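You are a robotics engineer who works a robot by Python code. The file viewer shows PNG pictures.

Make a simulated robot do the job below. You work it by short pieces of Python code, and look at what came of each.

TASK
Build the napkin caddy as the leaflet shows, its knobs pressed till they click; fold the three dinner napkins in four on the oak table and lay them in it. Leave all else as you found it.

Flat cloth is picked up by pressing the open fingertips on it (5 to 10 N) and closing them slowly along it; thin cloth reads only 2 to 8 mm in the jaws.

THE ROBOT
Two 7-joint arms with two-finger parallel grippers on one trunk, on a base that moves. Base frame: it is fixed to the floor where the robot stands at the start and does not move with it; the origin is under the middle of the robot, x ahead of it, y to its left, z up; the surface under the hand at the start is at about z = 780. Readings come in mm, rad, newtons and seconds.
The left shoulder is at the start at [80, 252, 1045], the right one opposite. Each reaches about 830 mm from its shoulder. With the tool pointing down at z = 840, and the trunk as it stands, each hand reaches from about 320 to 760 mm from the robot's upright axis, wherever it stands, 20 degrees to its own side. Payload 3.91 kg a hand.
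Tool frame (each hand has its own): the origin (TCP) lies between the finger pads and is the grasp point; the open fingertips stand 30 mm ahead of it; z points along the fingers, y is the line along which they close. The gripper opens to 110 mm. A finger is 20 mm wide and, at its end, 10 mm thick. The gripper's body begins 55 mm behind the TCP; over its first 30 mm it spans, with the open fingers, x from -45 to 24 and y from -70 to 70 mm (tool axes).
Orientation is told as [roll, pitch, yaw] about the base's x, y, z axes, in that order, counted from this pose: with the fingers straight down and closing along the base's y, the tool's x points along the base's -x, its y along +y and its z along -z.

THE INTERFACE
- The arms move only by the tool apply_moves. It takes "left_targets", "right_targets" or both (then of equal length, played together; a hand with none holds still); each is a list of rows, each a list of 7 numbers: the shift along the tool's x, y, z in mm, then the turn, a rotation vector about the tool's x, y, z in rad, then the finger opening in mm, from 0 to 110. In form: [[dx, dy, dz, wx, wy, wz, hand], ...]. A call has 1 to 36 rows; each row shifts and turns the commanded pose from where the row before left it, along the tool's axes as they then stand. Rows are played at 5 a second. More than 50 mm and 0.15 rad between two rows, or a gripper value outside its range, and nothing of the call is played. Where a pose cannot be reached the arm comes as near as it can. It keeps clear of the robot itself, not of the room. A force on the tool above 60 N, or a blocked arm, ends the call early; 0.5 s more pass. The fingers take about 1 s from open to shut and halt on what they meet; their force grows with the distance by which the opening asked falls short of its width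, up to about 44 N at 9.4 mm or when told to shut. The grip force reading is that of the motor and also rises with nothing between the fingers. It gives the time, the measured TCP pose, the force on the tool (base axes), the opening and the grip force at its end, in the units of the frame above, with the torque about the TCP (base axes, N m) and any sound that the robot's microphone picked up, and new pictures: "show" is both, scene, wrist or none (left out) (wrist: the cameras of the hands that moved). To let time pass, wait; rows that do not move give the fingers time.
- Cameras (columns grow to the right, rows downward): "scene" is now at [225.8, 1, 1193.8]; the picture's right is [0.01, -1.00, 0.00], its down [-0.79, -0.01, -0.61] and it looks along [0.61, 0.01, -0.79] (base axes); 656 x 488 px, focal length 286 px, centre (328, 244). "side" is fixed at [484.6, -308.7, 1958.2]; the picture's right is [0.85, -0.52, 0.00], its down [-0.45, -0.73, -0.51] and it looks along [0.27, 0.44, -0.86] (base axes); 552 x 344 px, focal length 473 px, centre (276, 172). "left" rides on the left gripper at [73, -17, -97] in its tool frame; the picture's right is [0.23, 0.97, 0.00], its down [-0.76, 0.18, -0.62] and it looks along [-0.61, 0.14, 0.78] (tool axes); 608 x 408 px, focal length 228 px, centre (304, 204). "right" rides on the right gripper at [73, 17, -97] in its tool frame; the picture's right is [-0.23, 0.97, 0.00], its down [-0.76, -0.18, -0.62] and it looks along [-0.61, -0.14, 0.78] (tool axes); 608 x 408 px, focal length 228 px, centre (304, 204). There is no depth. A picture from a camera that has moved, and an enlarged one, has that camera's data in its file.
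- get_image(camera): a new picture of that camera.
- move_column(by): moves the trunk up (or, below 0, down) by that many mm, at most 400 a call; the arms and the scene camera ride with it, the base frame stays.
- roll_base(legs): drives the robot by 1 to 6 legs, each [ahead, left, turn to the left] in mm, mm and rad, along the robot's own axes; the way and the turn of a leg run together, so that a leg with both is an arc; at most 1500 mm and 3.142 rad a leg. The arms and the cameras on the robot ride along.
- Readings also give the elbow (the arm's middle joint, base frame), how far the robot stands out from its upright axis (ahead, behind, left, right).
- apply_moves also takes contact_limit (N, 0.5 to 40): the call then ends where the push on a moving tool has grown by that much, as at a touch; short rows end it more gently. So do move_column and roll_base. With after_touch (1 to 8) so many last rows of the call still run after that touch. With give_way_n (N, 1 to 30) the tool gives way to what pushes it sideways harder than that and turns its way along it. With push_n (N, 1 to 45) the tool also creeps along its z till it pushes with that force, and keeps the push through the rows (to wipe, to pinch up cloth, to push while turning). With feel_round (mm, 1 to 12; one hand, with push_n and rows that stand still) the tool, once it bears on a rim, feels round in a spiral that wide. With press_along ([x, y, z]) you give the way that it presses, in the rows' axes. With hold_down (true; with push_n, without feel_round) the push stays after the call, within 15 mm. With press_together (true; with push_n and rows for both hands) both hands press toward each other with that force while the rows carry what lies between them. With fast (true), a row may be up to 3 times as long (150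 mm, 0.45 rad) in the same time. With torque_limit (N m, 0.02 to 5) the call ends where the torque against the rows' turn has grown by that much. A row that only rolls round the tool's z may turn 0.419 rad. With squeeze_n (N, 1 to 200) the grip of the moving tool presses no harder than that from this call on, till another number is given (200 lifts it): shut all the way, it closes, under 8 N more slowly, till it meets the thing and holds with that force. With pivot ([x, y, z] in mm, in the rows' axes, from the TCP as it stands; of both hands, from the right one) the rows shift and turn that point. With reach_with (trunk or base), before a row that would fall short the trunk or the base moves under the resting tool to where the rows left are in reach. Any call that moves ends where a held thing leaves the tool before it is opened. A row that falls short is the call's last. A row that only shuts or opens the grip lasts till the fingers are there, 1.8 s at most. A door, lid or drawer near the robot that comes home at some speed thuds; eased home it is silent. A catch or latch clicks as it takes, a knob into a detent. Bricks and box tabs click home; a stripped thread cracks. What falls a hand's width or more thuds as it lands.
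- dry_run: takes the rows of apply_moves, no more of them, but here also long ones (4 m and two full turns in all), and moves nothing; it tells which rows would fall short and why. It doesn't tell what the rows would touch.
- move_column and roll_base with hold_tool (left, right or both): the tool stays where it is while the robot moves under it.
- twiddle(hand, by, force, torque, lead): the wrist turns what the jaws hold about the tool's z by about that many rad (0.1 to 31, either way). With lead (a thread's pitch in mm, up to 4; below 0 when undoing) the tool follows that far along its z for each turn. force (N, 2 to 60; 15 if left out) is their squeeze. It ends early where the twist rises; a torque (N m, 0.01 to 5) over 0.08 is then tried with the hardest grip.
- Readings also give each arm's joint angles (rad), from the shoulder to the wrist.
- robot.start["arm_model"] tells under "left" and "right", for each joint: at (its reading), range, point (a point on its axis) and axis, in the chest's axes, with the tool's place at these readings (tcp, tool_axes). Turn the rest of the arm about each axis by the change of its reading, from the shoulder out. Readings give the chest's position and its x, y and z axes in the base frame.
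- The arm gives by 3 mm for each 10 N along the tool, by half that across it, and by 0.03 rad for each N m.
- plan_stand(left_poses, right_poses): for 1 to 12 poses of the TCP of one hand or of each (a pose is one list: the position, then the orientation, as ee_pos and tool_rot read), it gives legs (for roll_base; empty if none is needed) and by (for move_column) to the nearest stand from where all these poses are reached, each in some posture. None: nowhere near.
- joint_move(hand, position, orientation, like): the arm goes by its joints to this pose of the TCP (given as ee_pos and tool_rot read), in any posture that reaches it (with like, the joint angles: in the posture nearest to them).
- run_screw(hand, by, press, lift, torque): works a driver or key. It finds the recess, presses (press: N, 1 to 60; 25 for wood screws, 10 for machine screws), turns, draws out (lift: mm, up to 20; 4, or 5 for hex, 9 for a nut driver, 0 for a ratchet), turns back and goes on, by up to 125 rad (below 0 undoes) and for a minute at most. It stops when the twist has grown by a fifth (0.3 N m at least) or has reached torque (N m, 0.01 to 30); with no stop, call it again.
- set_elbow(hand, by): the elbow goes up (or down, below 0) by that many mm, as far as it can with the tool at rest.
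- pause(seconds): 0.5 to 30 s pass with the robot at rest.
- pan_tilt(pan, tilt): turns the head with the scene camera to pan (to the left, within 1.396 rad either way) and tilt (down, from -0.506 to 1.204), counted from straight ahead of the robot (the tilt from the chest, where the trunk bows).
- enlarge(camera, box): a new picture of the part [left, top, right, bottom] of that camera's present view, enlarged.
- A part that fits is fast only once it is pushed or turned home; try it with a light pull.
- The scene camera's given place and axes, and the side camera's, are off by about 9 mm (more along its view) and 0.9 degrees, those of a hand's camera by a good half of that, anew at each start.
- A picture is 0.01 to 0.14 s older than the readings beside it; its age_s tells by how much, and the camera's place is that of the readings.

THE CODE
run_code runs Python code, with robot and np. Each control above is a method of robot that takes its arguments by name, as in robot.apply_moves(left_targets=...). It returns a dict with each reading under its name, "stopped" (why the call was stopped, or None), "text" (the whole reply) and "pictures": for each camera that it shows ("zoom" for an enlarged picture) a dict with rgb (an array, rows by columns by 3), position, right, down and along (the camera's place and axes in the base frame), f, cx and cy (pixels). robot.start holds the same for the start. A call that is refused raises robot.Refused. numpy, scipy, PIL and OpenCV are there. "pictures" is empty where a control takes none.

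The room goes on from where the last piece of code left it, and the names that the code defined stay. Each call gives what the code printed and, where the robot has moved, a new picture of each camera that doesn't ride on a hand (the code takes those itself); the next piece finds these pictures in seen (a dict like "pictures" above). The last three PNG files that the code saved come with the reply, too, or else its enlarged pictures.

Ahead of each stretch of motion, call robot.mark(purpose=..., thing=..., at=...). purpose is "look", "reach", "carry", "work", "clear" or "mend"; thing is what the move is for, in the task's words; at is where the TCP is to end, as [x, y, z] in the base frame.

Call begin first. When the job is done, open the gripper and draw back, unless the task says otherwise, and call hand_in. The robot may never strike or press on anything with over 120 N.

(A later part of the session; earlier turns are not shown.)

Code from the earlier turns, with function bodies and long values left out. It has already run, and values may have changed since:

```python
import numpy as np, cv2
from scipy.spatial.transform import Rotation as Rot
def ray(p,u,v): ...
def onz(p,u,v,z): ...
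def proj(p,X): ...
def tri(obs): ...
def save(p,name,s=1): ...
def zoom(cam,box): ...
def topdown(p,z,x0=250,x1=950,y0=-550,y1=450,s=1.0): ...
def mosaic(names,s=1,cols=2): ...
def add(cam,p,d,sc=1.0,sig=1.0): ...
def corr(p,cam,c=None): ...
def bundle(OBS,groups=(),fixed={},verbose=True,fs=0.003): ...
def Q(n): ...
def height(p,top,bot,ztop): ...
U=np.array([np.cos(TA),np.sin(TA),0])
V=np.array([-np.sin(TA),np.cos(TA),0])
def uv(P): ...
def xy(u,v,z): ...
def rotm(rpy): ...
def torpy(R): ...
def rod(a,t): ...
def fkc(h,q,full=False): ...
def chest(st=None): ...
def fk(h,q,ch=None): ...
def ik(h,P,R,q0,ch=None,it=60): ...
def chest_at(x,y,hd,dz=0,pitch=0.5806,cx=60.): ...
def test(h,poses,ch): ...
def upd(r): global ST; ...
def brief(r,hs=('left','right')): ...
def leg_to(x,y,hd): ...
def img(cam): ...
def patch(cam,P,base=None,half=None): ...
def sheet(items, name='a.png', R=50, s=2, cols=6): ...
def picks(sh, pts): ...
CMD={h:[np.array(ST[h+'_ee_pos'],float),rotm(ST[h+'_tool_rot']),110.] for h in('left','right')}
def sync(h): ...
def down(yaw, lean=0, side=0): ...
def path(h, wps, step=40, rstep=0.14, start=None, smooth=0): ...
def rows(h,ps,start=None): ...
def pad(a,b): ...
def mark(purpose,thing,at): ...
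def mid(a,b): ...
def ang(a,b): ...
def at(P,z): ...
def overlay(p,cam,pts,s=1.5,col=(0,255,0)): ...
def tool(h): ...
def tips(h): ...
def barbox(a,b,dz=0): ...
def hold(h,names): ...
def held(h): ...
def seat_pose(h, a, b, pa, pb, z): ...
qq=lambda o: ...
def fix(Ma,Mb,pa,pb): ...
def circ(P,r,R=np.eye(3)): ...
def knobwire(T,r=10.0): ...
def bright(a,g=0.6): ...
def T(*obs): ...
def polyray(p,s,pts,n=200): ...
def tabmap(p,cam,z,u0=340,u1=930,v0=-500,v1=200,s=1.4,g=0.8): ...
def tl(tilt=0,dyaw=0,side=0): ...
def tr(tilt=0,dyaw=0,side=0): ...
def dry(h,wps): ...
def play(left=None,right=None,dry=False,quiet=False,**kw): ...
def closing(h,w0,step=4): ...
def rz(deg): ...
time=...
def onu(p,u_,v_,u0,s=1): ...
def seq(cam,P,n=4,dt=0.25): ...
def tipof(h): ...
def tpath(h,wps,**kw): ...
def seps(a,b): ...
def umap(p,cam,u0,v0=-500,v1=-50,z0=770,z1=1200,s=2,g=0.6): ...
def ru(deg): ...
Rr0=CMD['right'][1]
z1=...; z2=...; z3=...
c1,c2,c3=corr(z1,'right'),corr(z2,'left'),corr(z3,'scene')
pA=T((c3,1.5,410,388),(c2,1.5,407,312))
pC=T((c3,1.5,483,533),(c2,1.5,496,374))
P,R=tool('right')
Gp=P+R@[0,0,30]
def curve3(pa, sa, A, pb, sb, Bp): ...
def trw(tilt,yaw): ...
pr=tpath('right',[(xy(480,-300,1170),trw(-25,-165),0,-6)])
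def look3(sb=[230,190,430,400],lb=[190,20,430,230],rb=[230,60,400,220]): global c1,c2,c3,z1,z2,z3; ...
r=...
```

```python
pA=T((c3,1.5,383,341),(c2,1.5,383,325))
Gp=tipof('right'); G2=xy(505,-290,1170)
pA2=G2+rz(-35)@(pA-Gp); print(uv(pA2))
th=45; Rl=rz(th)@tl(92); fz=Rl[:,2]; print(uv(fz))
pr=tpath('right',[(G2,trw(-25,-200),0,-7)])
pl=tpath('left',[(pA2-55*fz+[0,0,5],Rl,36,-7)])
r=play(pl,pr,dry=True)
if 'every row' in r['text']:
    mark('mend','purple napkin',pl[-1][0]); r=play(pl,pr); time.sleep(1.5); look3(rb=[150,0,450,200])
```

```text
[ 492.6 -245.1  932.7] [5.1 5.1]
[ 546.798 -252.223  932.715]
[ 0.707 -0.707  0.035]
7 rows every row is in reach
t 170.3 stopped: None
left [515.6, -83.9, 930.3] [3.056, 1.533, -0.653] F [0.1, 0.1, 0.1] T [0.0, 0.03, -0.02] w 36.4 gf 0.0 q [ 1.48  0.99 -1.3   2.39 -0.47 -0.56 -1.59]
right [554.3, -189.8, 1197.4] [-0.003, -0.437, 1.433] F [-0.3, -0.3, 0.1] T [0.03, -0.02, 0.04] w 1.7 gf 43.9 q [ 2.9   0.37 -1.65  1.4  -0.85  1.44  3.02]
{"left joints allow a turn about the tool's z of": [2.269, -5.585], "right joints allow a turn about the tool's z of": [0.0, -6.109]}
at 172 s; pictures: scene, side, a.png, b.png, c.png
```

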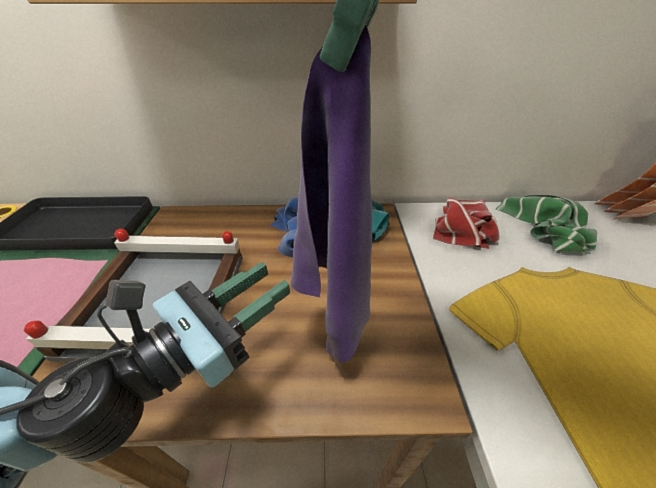

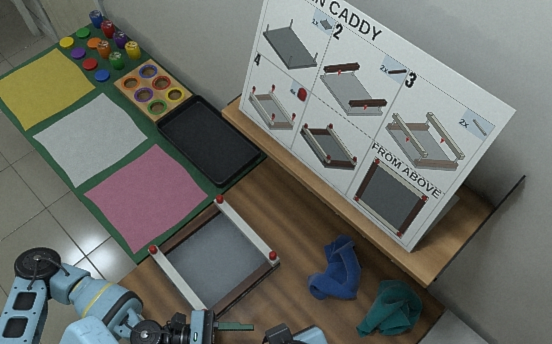

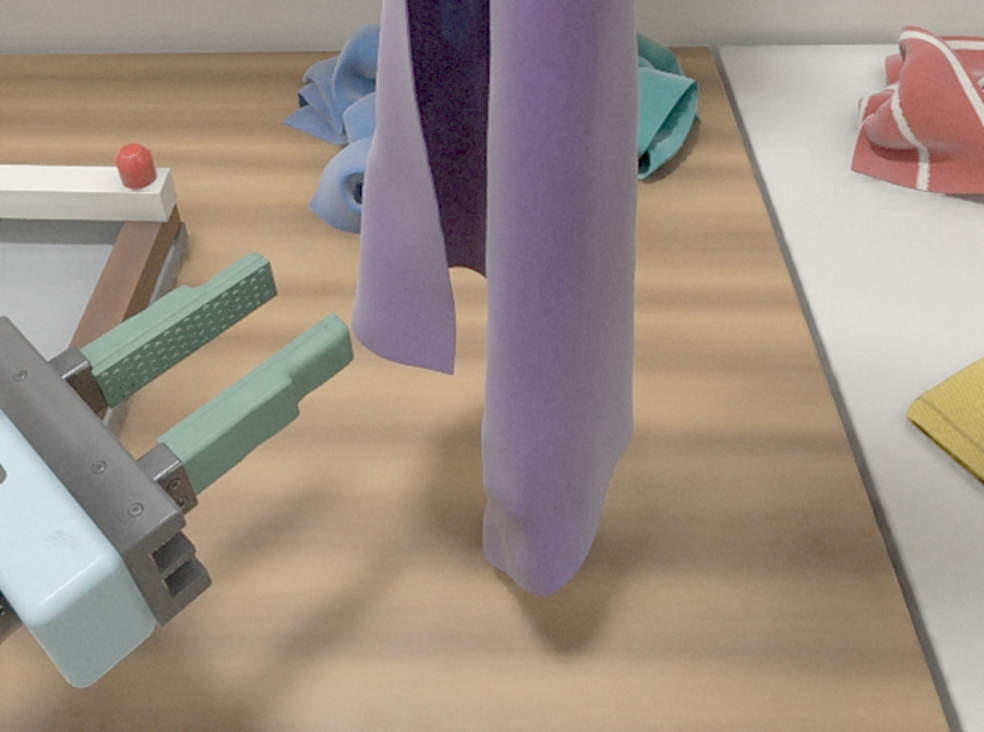

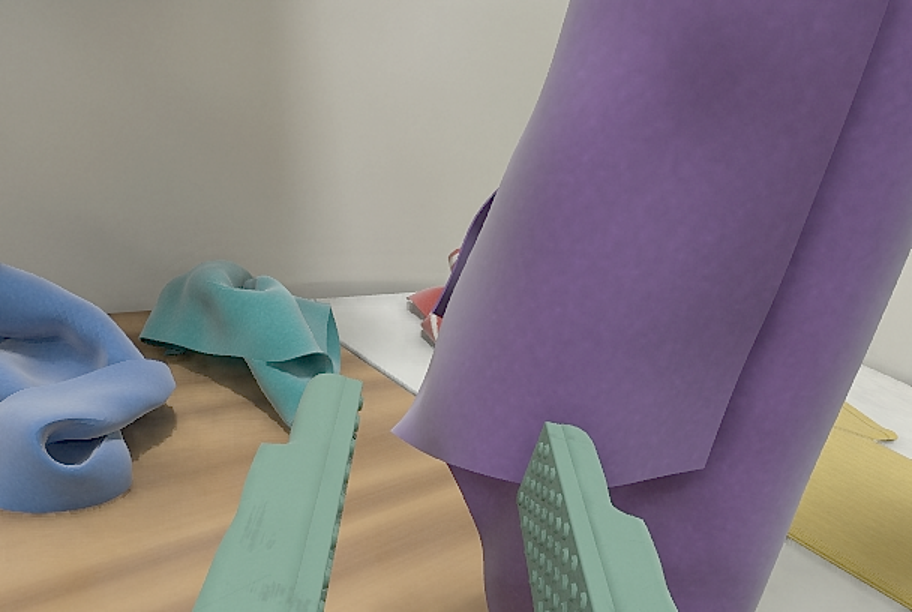

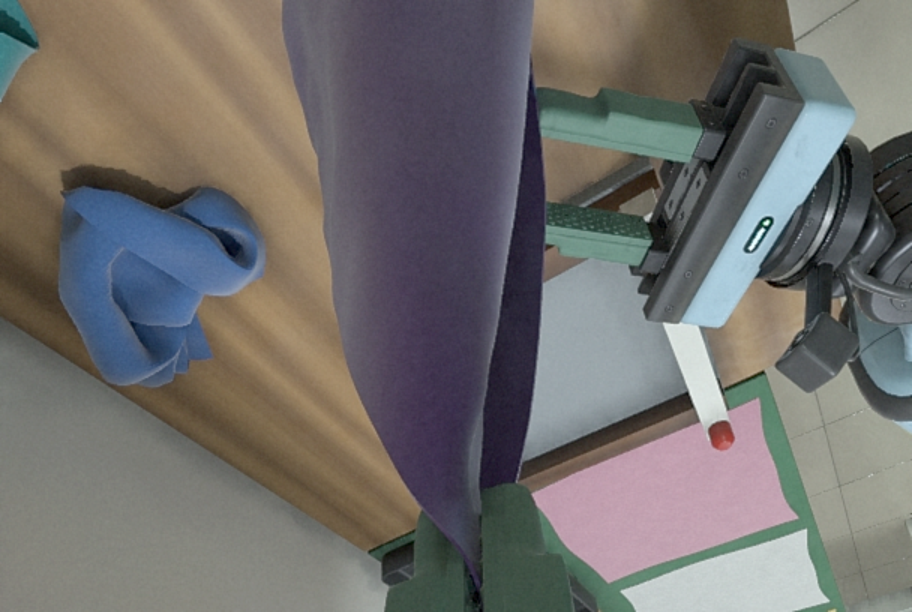

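```python
print(proj(c2,pA2)*1.5)
for z in(945,935,925,915):
    X=onz(c2,438/1.5,316/1.5,z); print(z,uv(X).round(),np.linalg.norm(X-G2).round())
pC=T((c3,1.5,454,374),(c2,1.5,705,468)); pF=T((c3,1.5,353,328),(c2,1.5,391,431))
save(bright(zoom('left',[265,65,345,180]),0.5),'a.png',1.5)
```

```text
[445.242 350.013]
945 [ 542. -240.  945.] 233.0
935 [ 563. -265.  935.] 243.0
925 [ 584. -290.  925.] 257.0
915 [ 605. -314.  915.] 275.0
[ 472.3 -270.1  932.2] [1.4 1.4]
[ 525.8 -226.3  911.6] [11.7 11.7]
at 172 s; pictures: a.png
```

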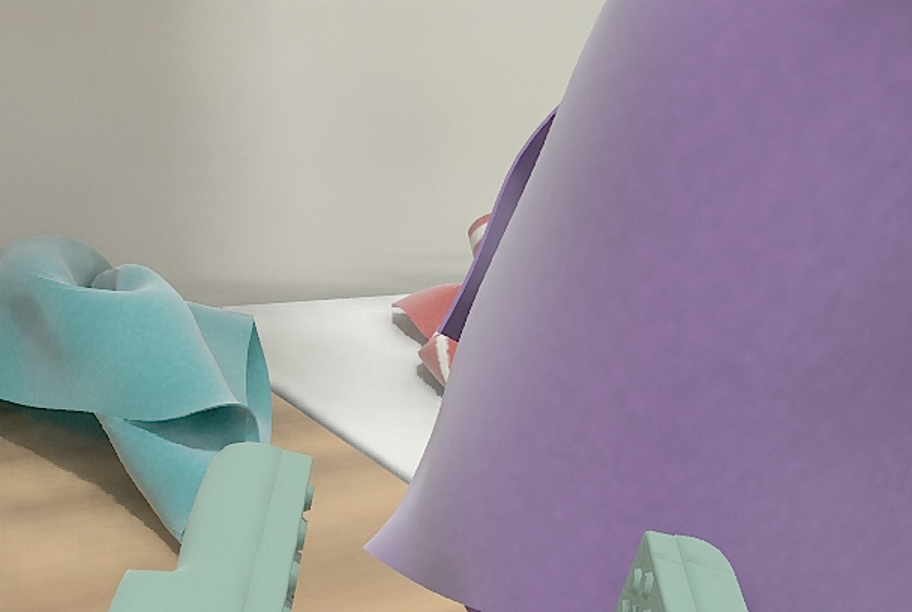

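```python
pA=xy(550,-249,941); th=12; Rl=rz(th)@tl(92); fz=Rl[:,2]
pl=tpath('left',[(pA-42*fz+[0,0,5]+6*U,Rl,32,-5)])
mark('mend','purple napkin',pl[-1][0]); r=play(pl); time.sleep(0.5); look3(lb=[230,40,390,220],rb=[150,0,450,200])
save(bright(zoom('side',[215,290,310,344]),0.6),'c.png',1.6)
```

```text
t 174.0 stopped: None
left [566.0, -59.1, 939.5] [-3.117, 1.532, -1.124] F [0.7, 0.3, 0.0] T [0.01, 0.01, -0.09] w 32.3 gf 0.1 q [ 1.48  0.91 -1.04  1.87 -0.46  0.51 -1.47]
{"left joints allow a turn about the tool's z of": [2.094, -5.76]}
at 174 s; pictures: scene, side, a.png, b.png, c.png
```

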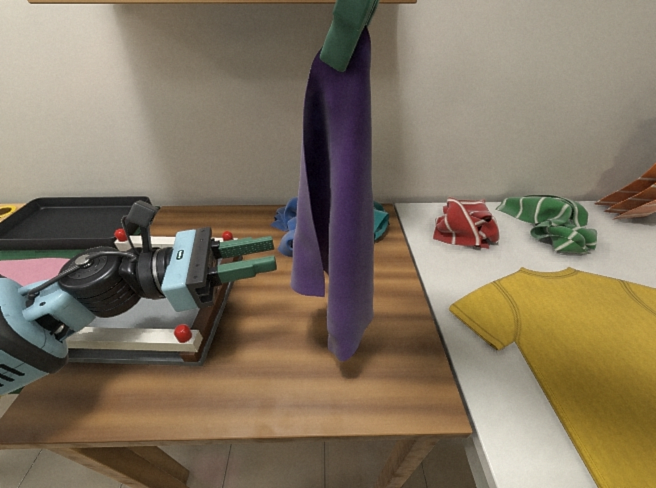

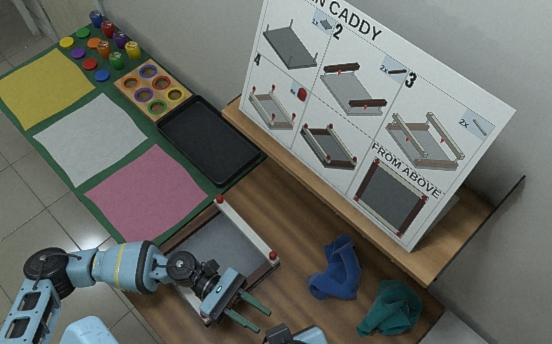

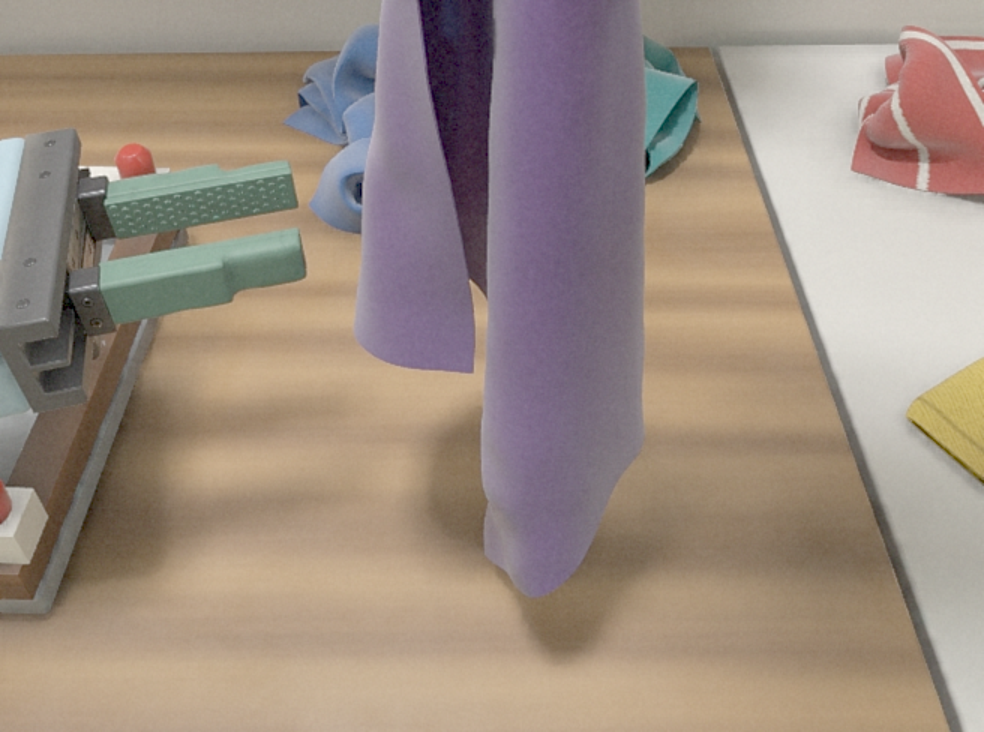

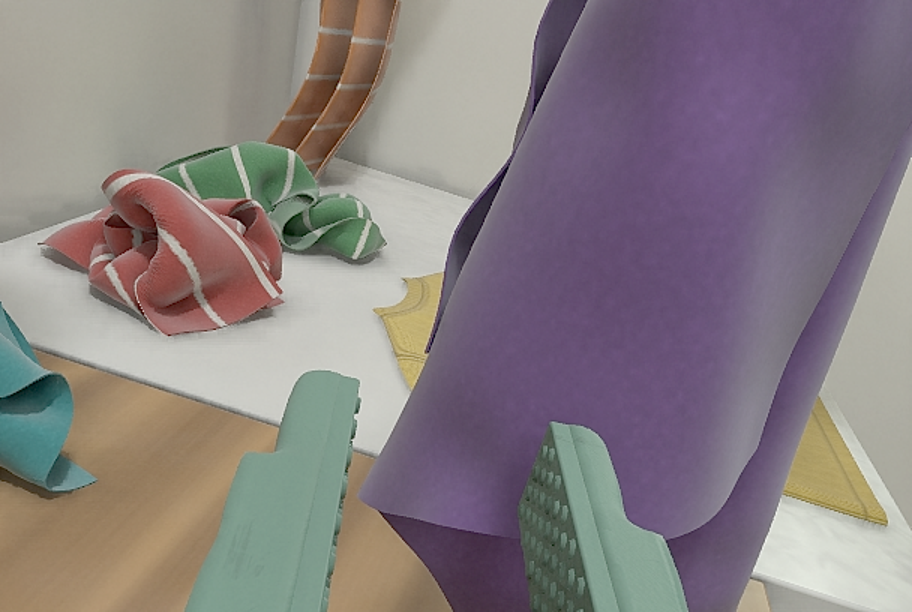

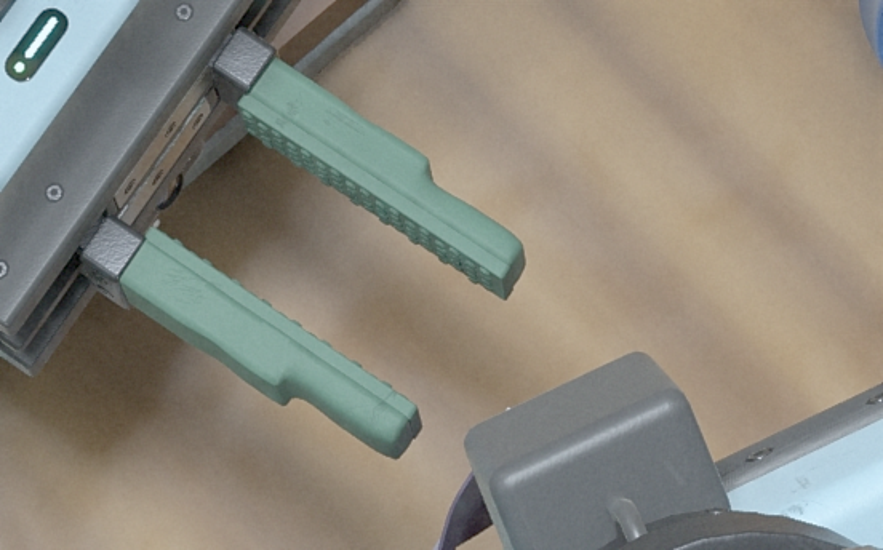

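```python
o1=xy(542,-240,945); d1=xy(584,-290,925)-o1; d1/=np.linalg.norm(d1)
o2,d2=ray(c2,427.5/1.5,352/1.5)
t=np.linalg.lstsq(np.c_[d1,-d2],o2-o1,rcond=None)[0]; print(uv(o1+t[0]*d1),uv(o2+t[1]*d2))
pA=(o1+t[0]*d1+o2+t[1]*d2)/2
P,R=tool('left'); print('in tool',R.T@(pA-P),np.linalg.norm(pA-G2))
for v0 in(-225,-235,-245):
    for px in((360,497),(400,410),(445,315)):
        o,d=ray(c2,px[0]/1.5,px[1]/1.5); X=o+d*((v0-o@V)/(d@V)); print(v0,uv(X).round(),(proj(c3,X)*1.5).round())
```

```text
[ 561.281 -262.953  935.819] [ 561.292 -263.121  936.262]
in tool [-6.89  -1.982 88.294] 242.14109133490277
-225 [ 564. -225.  915.] [352. 231.]
-225 [ 559. -225.  937.] [347. 197.]
-225 [ 555. -225.  959.] [341. 164.]
-235 [ 565. -235.  908.] [377. 238.]
-235 [ 561. -235.  933.] [372. 203.]
-235 [ 556. -235.  955.] [367. 168.]
-245 [ 567. -245.  902.] [401. 246.]
-245 [ 562. -245.  928.] [397. 209.]
-245 [ 557. -245.  952.] [393. 172.]
at 174 s; pictures: none, as the robot has not moved
```

```python
G2=xy(545,-295,1160); pC=G2+rz(-30)@(-32*U+15*V)+[0,0,-250]
th=52; Rl=rz(th)@tl(90); fz=Rl[:,2]
pl=tpath('left',[(xy(510,-185,938),rz(30)@tl(91),40,-3),(pC-58*fz+[0,0,6],Rl,40,-5)],smooth=1)
for tlt in(10,5,0):
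    pr=tpath('right',[(G2,trw(tlt,-195),0,-8)])
    r=play(pl,pr,dry=True)
    if 'every row' in r['text']: break
if 'every row' in r['text']:
    mark('mend','purple napkin',pl[-1][0]); r=play(pl,pr); time.sleep(1.5); look3(rb=[230,60,400,220])
```

```text
8 rows right hand would fall short: row 8 (row 8: the arm would meet the robot's body; short by 3.0 mm and 0.035 rad; the last pose is in reach with the trunk moved by 50.0 mm; with reach_with the robot looks for a place from which the rows are in reach)
8 rows every row is in reach
t 176.4 stopped: None
left [488.9, -109.9, 912.4] [2.445, 1.566, -1.148] F [0.4, 0.1, 0.1] T [0.01, 0.04, -0.03] w 40.5 gf 0.0 q [ 1.43  0.88 -1.39  2.49 -0.5  -0.88 -1.7 ]
right [596.2, -171.0, 1189.5] [0.004, 0.091, 1.522] F [-0.3, -0.2, 0.3] T [0.04, -0.04, 0.02] w 1.7 gf 43.7 q [ 2.85 -0.13 -1.81  0.63 -0.94  2.02  2.61]
{"left joints allow a turn about the tool's z of": [2.094, -4.712], "right joints allow a turn about the tool's z of": [0.349, -5.585]}
at 179 s; pictures: scene, side, a.png, b.png, c.png
```

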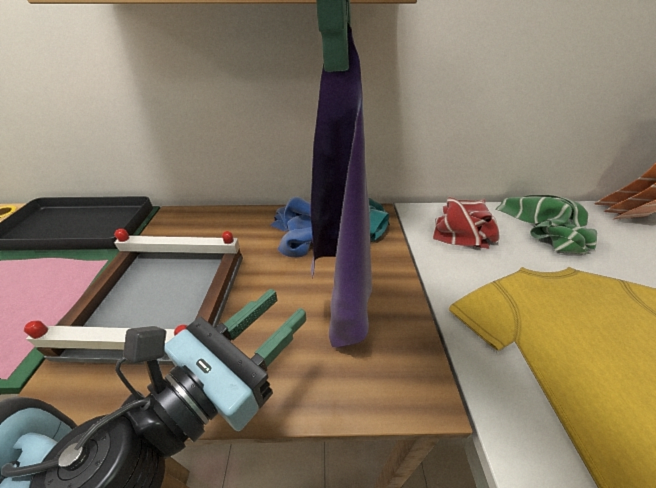

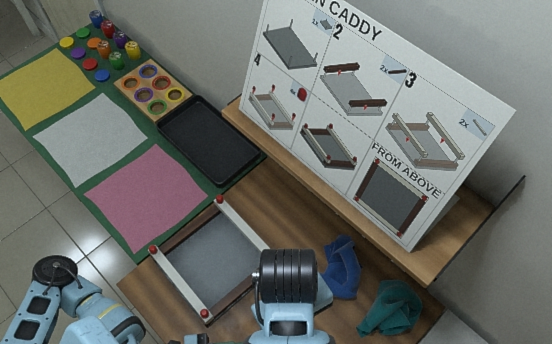

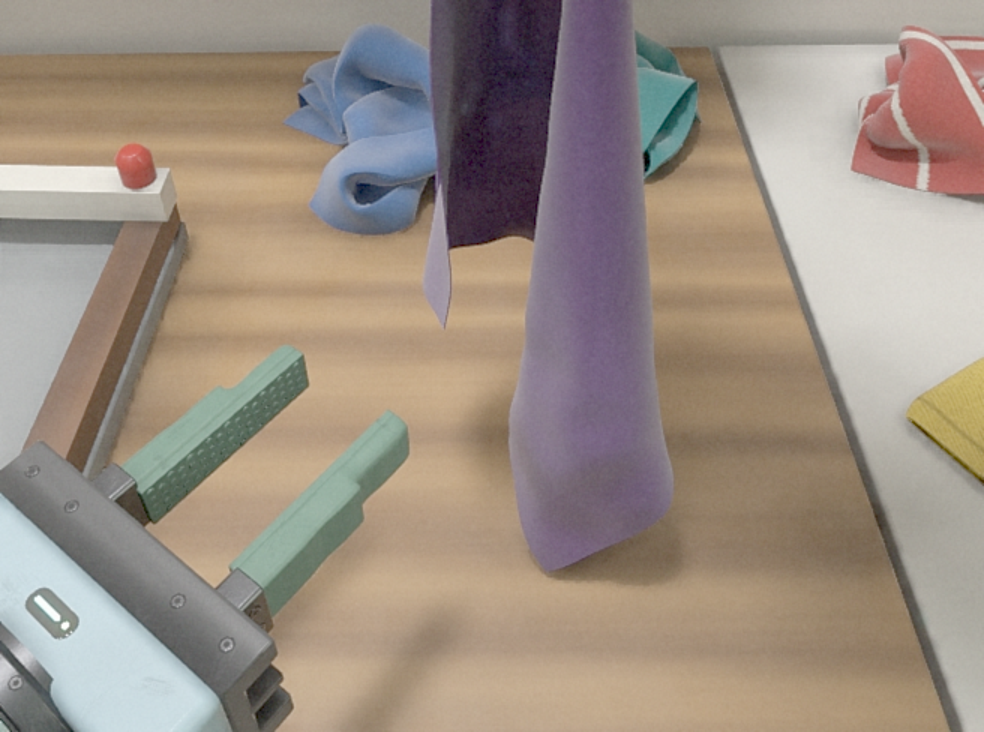

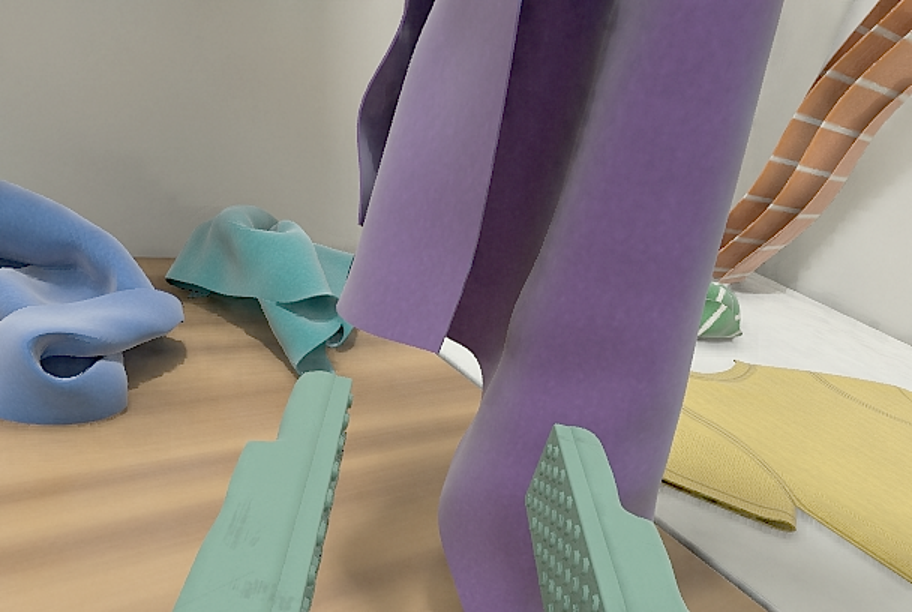

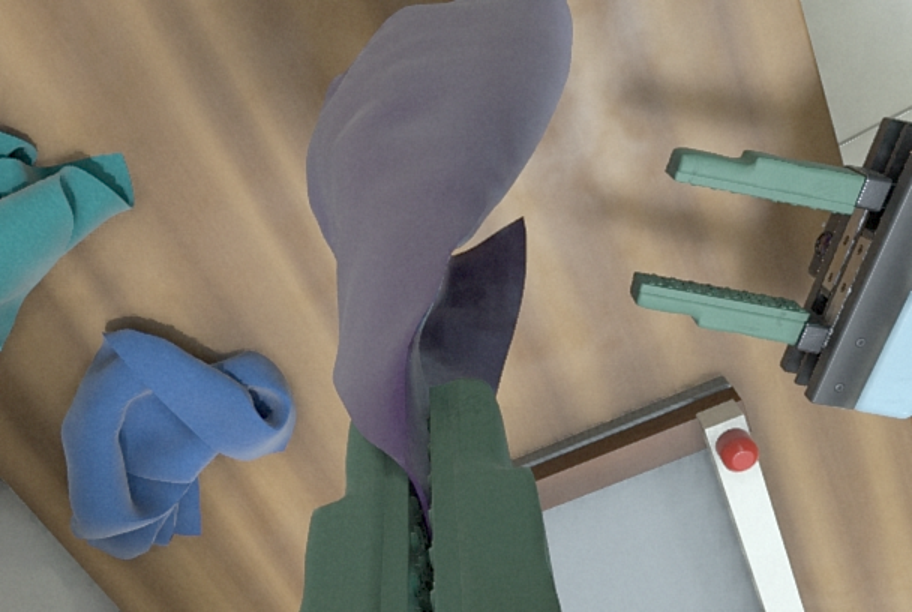

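```python
pC=T((c3,1.5,444,328),(c2,1.5,439,352),(c1,1.5,523,217))
e=curve3(c2,1.5,[(400,343),(360,330)],c1,1.5,[(523,217),(490,238),(452,256),(420,280)])
e2=curve3(c2,1.5,[(470,270),(495,150)],c1,1.5,[(523,217),(524,260),(510,330),(497,390)])
P,R=tool('left'); print('in tool',R.T@(pC-P),[ (R.T@(x-P)).round() for x in e+e2])
```

```text
[ 514.8 -259.4  911.7] [7.1 3.5 4.3]
(400, 343) [ 529. -254.  910.] 0.0
(360, 330) [ 548. -253.  906.] 0.0
(470, 270) [ 516. -259.  936.] 0.0
(495, 150) [ 518. -259.  962.] 0.0
in tool [-0.964  1.717 77.442] [array([ -2., -12.,  86.]), array([ -7., -23., 100.]), array([23.,  1., 78.]), array([49., -0., 80.])]
at 179 s; pictures: none, as the robot has not moved
```

```python
P,R,_=CMD['left']
pl=path('left',[(P+R@[7,-6,35],None,36,-2),(P+R@[7,-6,64],None,36,-3)])
mark('mend','purple napkin',pl[-1][0]); r=play(pl); look3(sb=[260,220,380,330],lb=[230,80,390,240],rb=[270,60,420,200])
```

```text
t 180.4 stopped: None
left [550.2, -132.9, 919.5] [2.257, 1.565, -1.337] F [0.3, 0.1, 0.1] T [0.0, 0.01, -0.02] w 36.4 gf 0.1 q [ 1.53  0.74 -1.36  2.3  -0.38 -0.84 -1.73]
{"left joints allow a turn about the tool's z of": [2.269, -4.014]}
at 181 s; pictures: scene, side, a.png, b.png, c.png
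```

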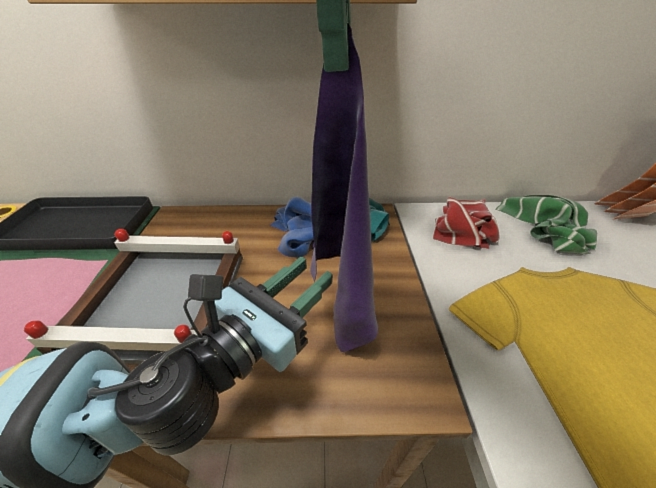

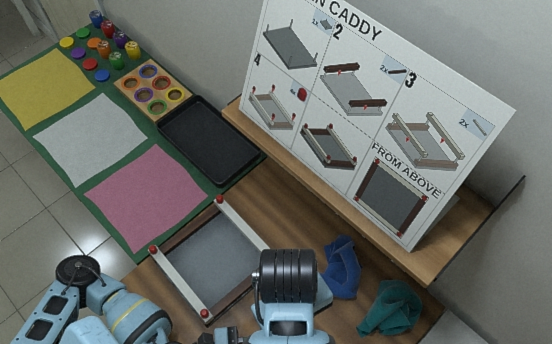

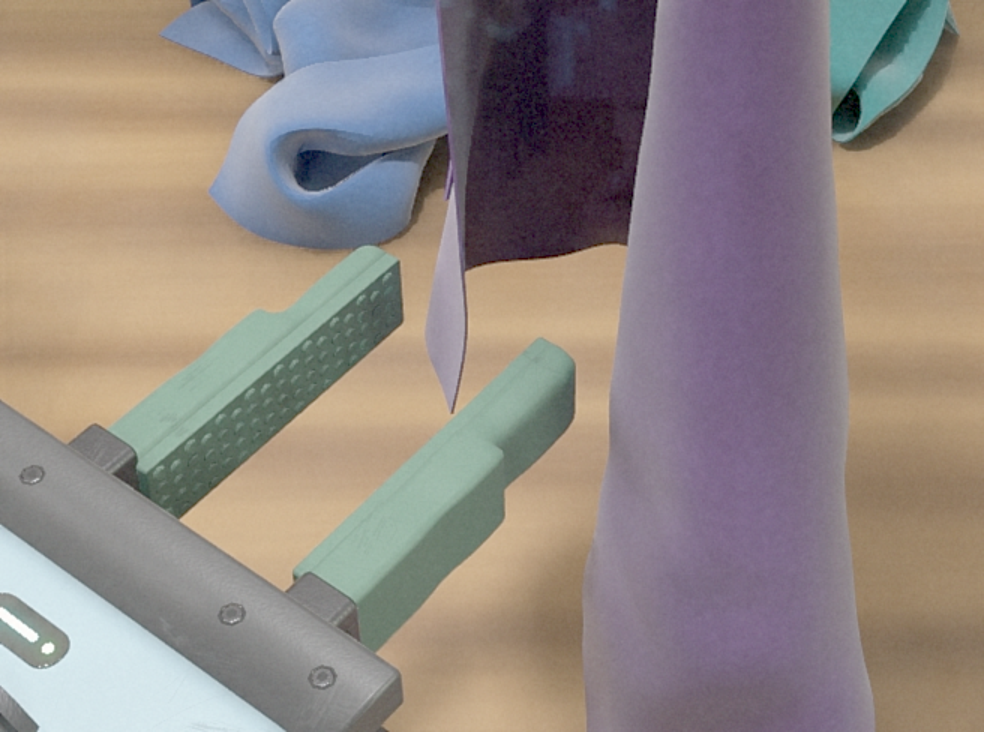

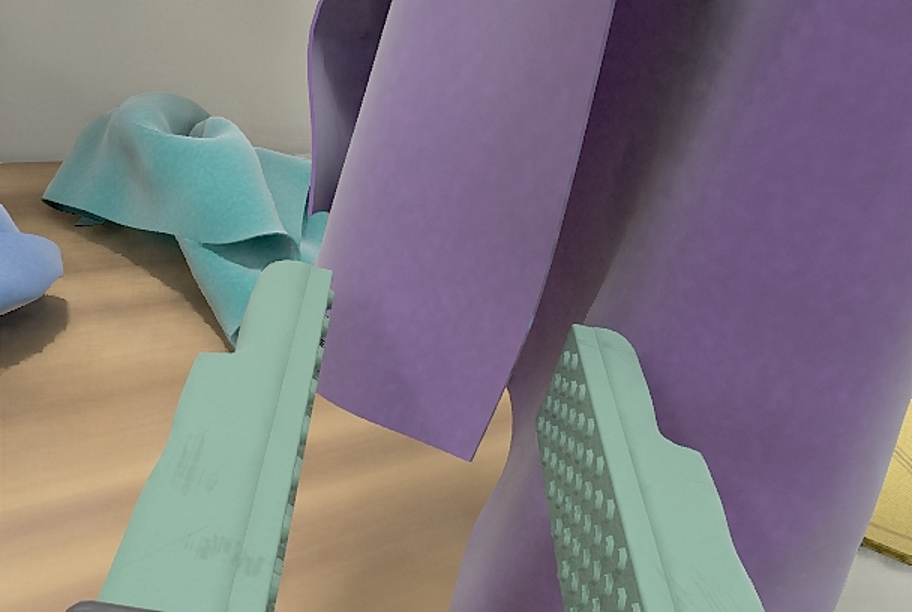

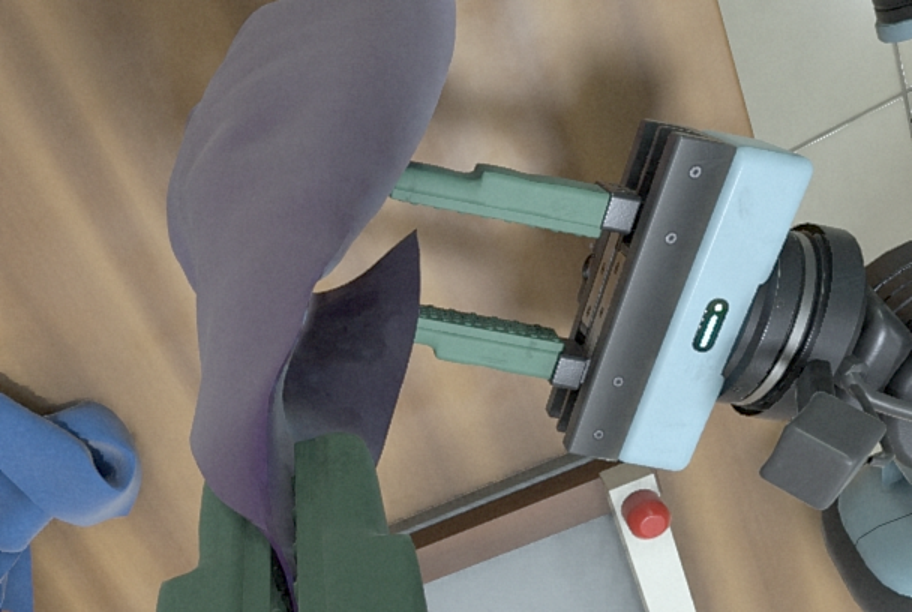

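```python
pC=T((c3,1.5,452,413),(c2,1.5,471,461),(c1,1.5,416,230))
P,R=tool('left'); t=R.T@(pC-P); print(t)
P,R,_=CMD['left']
dzz=float(np.clip(t[2]-9,0,10))
r=play(path('left',[(P+R@[0,0,dzz],None,36,-1),(None,None,0,-2)]))
look3(sb=[260,220,380,330],lb=[230,80,390,240],rb=[270,60,420,200])
```

```text
[ 510.9 -259.4  915.3] [3.  4.3 3.4]
[-4.327 10.119  9.238]
t 181.6 stopped: None
left [549.9, -132.8, 919.7] [2.283, 1.564, -1.311] F [0.3, 0.2, 0.0] T [-0.01, 0.02, -0.03] w 1.7 gf 44.2 q [ 1.53  0.74 -1.37  2.3  -0.38 -0.84 -1.73]
{'left_mean force': [0.27, 0.21, 0.2], 'right_mean force': [-0.04, -0.08, 0.12], "left joints allow a turn about the tool's z of": [2.269, -4.014]}
at 182 s; pictures: scene, side, a.png, b.png, c.png
```

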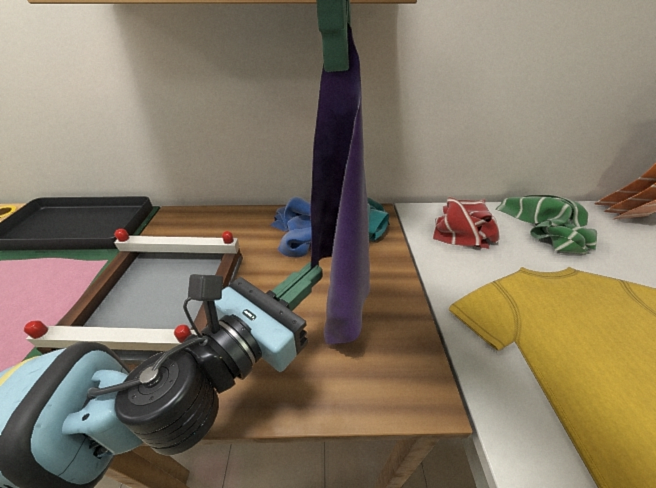

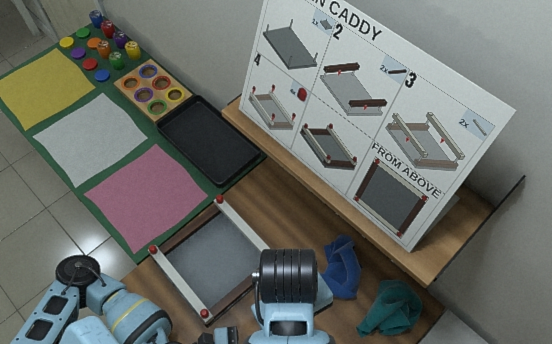

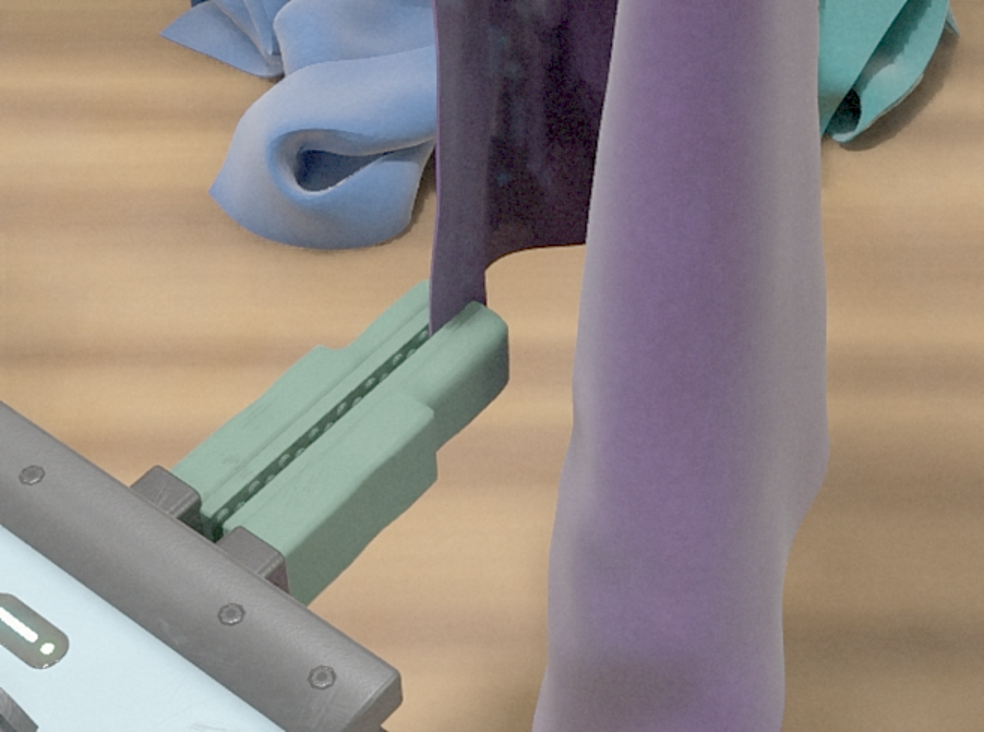

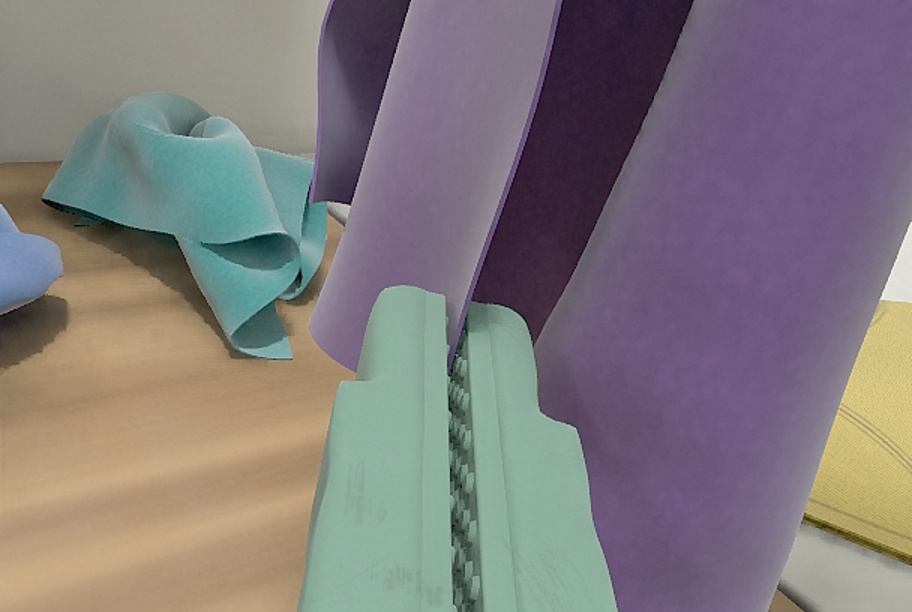

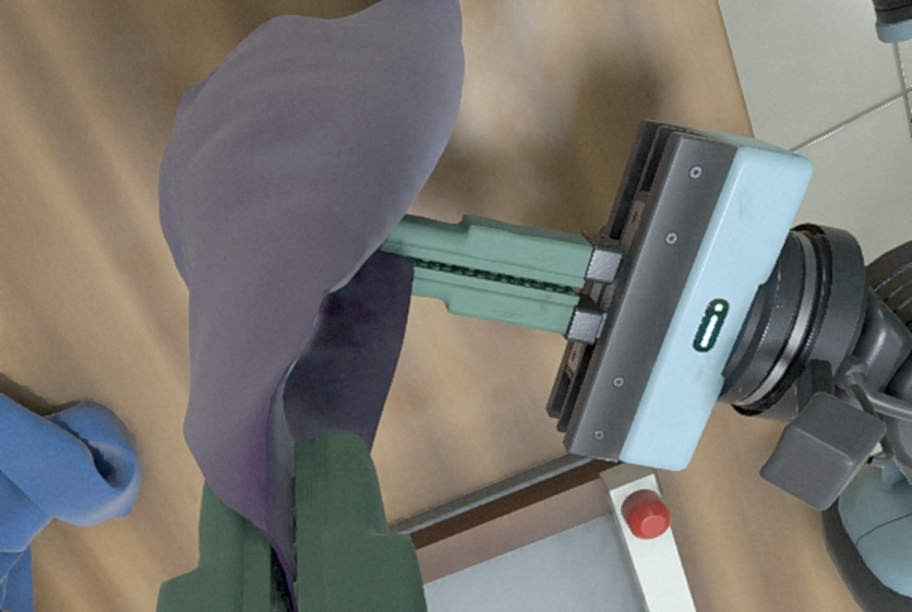

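```python
def half(Ra,Rb,f=0.5): return Ra@Rot.from_rotvec(f*Rot.from_matrix(Ra.T@Rb).as_rotvec()).as_matrix()
RL=tl(15); RR=trw(-35,-180)
pl=tpath('left',[(xy(505,-195,1000),half(CMD['left'][1],RL),0,-7),(xy(470,-154,1105),RL,0,-7)],smooth=2)
pr=tpath('right',[(xy(510,-352,1140),half(CMD['right'][1],RR),0,-7),(xy(470,-388,1105),RR,0,-7)],smooth=2)
print(seps(pl,pr))
r=play(pl,pr,dry=True)
if 'every row' in r['text']:
    mark('work','purple napkin',pl[-1][0]); r=play(pl,pr); time.sleep(1)
    B={c:img(c) for c in('scene','left','right')}
    save(umap(B['scene'],'scene',470),'a.png'); save(bright(B['left']),'b.png',1.2); save(bright(B['right']),'c.png',1.2)
```

```text
[229. 220. 213. 209. 207. 207. 207. 206. 205. 206. 210. 216. 224. 234.]
14 rows left hand would fall short: row 8, 9, 10, 11, 12, 13, 14 (row 8: joint 7 at its end (1 is at the shoulder); short by 8.0 mm and 0.052 rad; another posture of the arm reaches the last pose; with reach_with the robot looks for a place from which the rows are in reach)
at 182 s; pictures: scene, side
```

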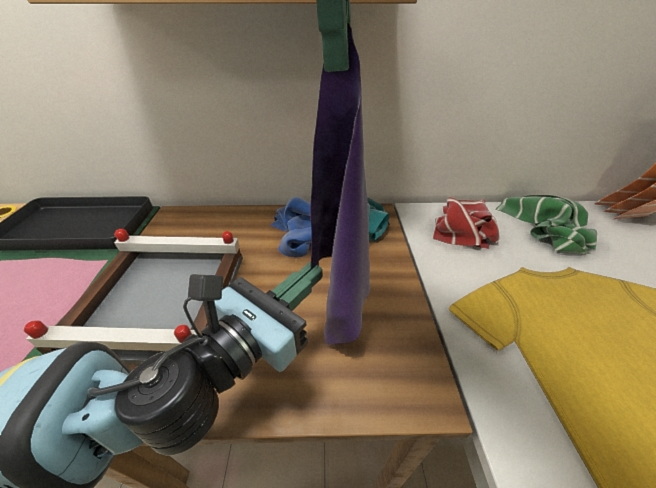

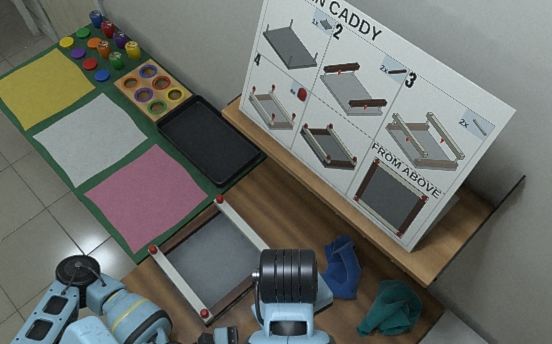

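```python
pl=tpath('left',[(xy(515,-190,965),rz(2)@tl(86),0,-7),(xy(470,-154,1105),RL,0,-9)],smooth=2)
pr=tpath('right',[(xy(515,-335,1145),half(CMD['right'][1],RR),0,-7),(xy(470,-388,1105),RR,0,-9)],smooth=2)
print(seps(pl,pr))
r=play(pl,pr,dry=True)
if 'every row' in r['text']:
    mark('work','purple napkin',pl[-1][0]); r=play(pl,pr); time.sleep(1)
    B={c:img(c) for c in('scene','left','right')}
    save(umap(B['scene'],'scene',470),'a.png'); save(bright(B['left']),'b.png',1.2); save(bright(B['right']),'c.png',1.2)
```

```text
[234. 230. 227. 226. 226. 227. 226. 222. 216. 212. 210. 210. 213. 218. 225. 234.]
16 rows every row is in reach
t 186.4 stopped: None
left [489.2, -42.4, 1129.6] [-0.005, 0.267, 1.789] F [0.3, 0.1, -0.1] T [-0.02, 0.04, 0.04] w 1.7 gf 44.5 q [ 2.78  0.66 -1.59  1.69 -0.91  1.62 -0.43]
right [545.1, -296.8, 1129.5] [0.004, -0.606, 1.777] F [0.1, -0.1, 0.1] T [0.01, 0.02, -0.04] w 1.7 gf 43.8 q [ 2.67  0.79 -1.52  1.76 -0.82  1.37  2.64]
{"left joints allow a turn about the tool's z of": [2.793, -3.491], "right joints allow a turn about the tool's z of": [0.524, -5.934]}
at 187 s; pictures: scene, side, a.png, b.png, c.png
```

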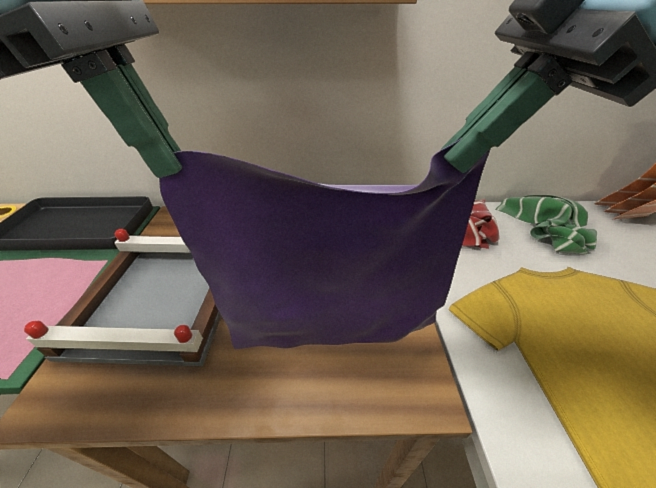

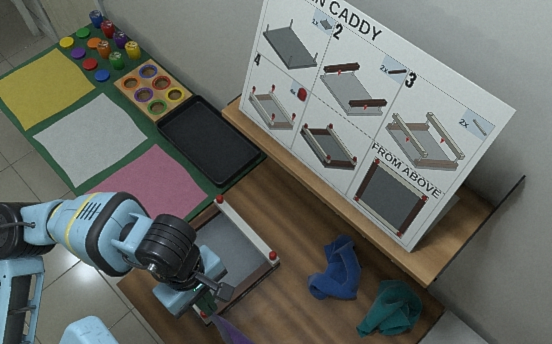

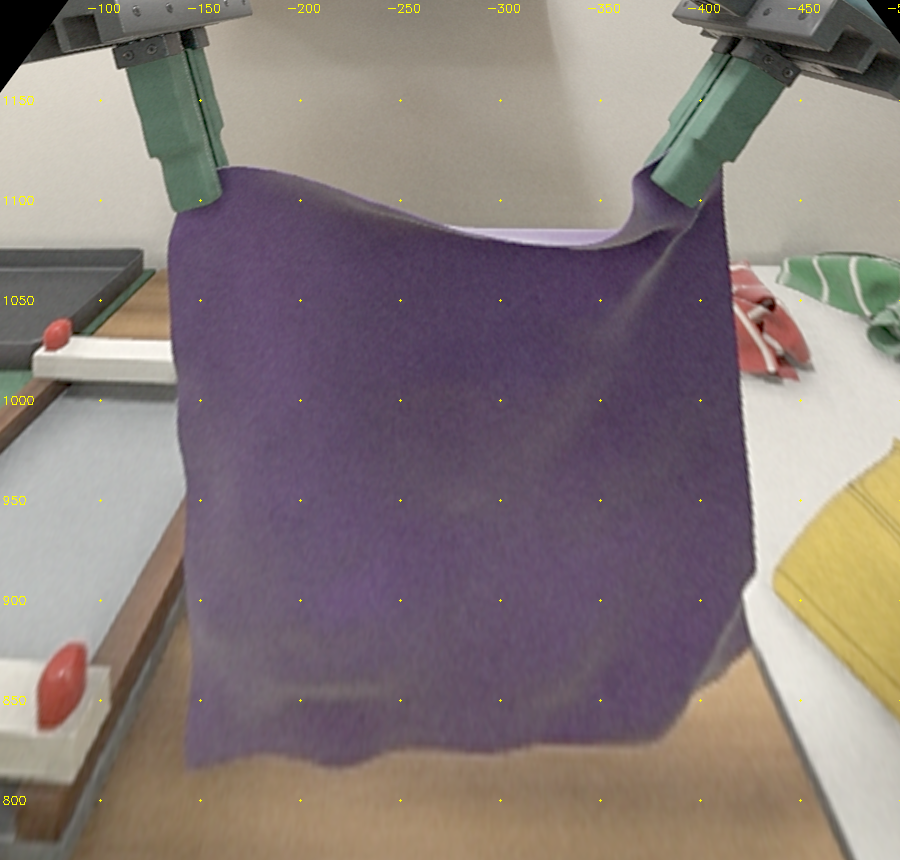

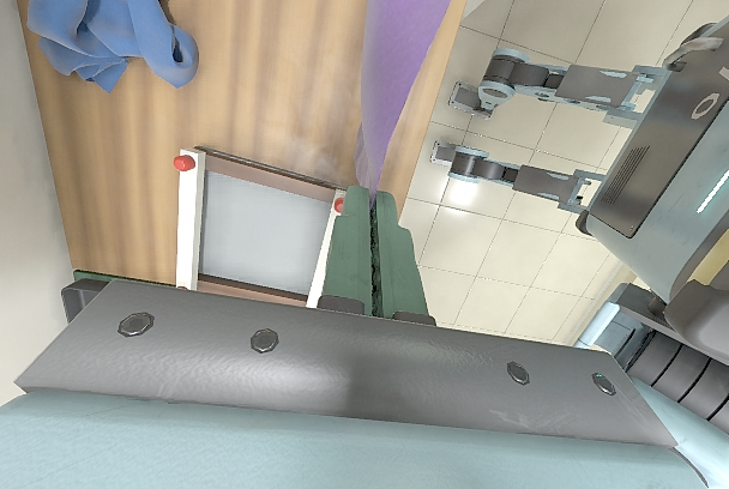

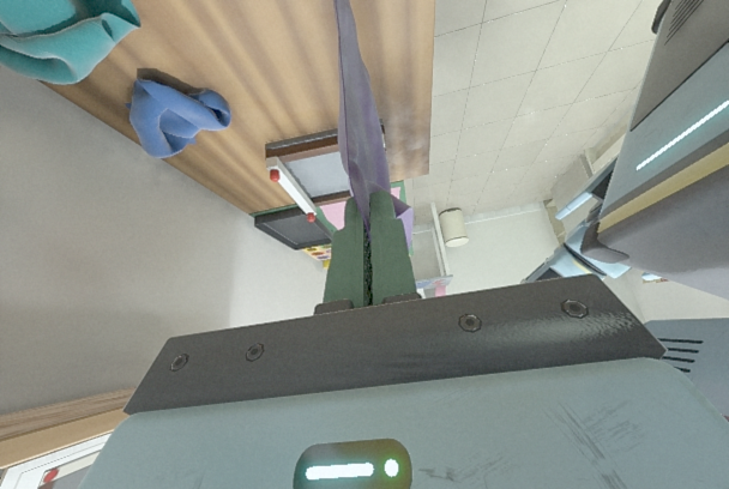

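```python
vl,vr=-146,-394
prof=[(400,1112,3),(345,1085,2),(340,1040,2),(400,1003,3),(540,918,6),(668,870,7)]
pl=tpath('left',[(xy(u,vl,z),tl(t),0,-n) for (u,z,n),t in zip(prof,(20,25,25,22,15,12))],smooth=2)
pr=tpath('right',[(xy(u,vr,z),trw(-t,-180),0,-n) for (u,z,n),t in zip(prof,(42,45,45,45,42,40))],smooth=2)
r=play(pl,pr,dry=True)
if 'every row' in r['text']:
    mark('work','purple napkin',pl[-1][0]); r=play(pl,pr)
    B={c:img(c) for c in('scene','left','right')}
    zs=zoom('scene',[200,220,480,430]); save(tabmap(zs,'scene',785,340,720,-480,-80,2.2,0.6),'a.png'); save(bright(zs),'b.png',1.5)
```

```text
23 rows every row is in reach
t 193.1 stopped: None
left [682.1, 6.0, 894.8] [-0.005, 0.22, 1.787] F [0.5, -1.4, 0.1] T [-0.01, 0.03, 0.03] w 1.7 gf 43.9 q [ 2.21  0.39 -1.58  1.05 -1.36  1.47 -0.9 ]
right [740.2, -263.4, 891.8] [0.002, -0.698, 1.78] F [-0.3, 1.1, -0.1] T [0.06, 0.02, -0.05] w 1.7 gf 44.1 q [ 2.15  0.5  -1.61  1.04 -0.92  1.22  1.98]
{"left joints allow a turn about the tool's z of": [2.094, -4.014], "right joints allow a turn about the tool's z of": [1.396, -5.061]}
at 193 s; pictures: scene, side, a.png, b.png
```

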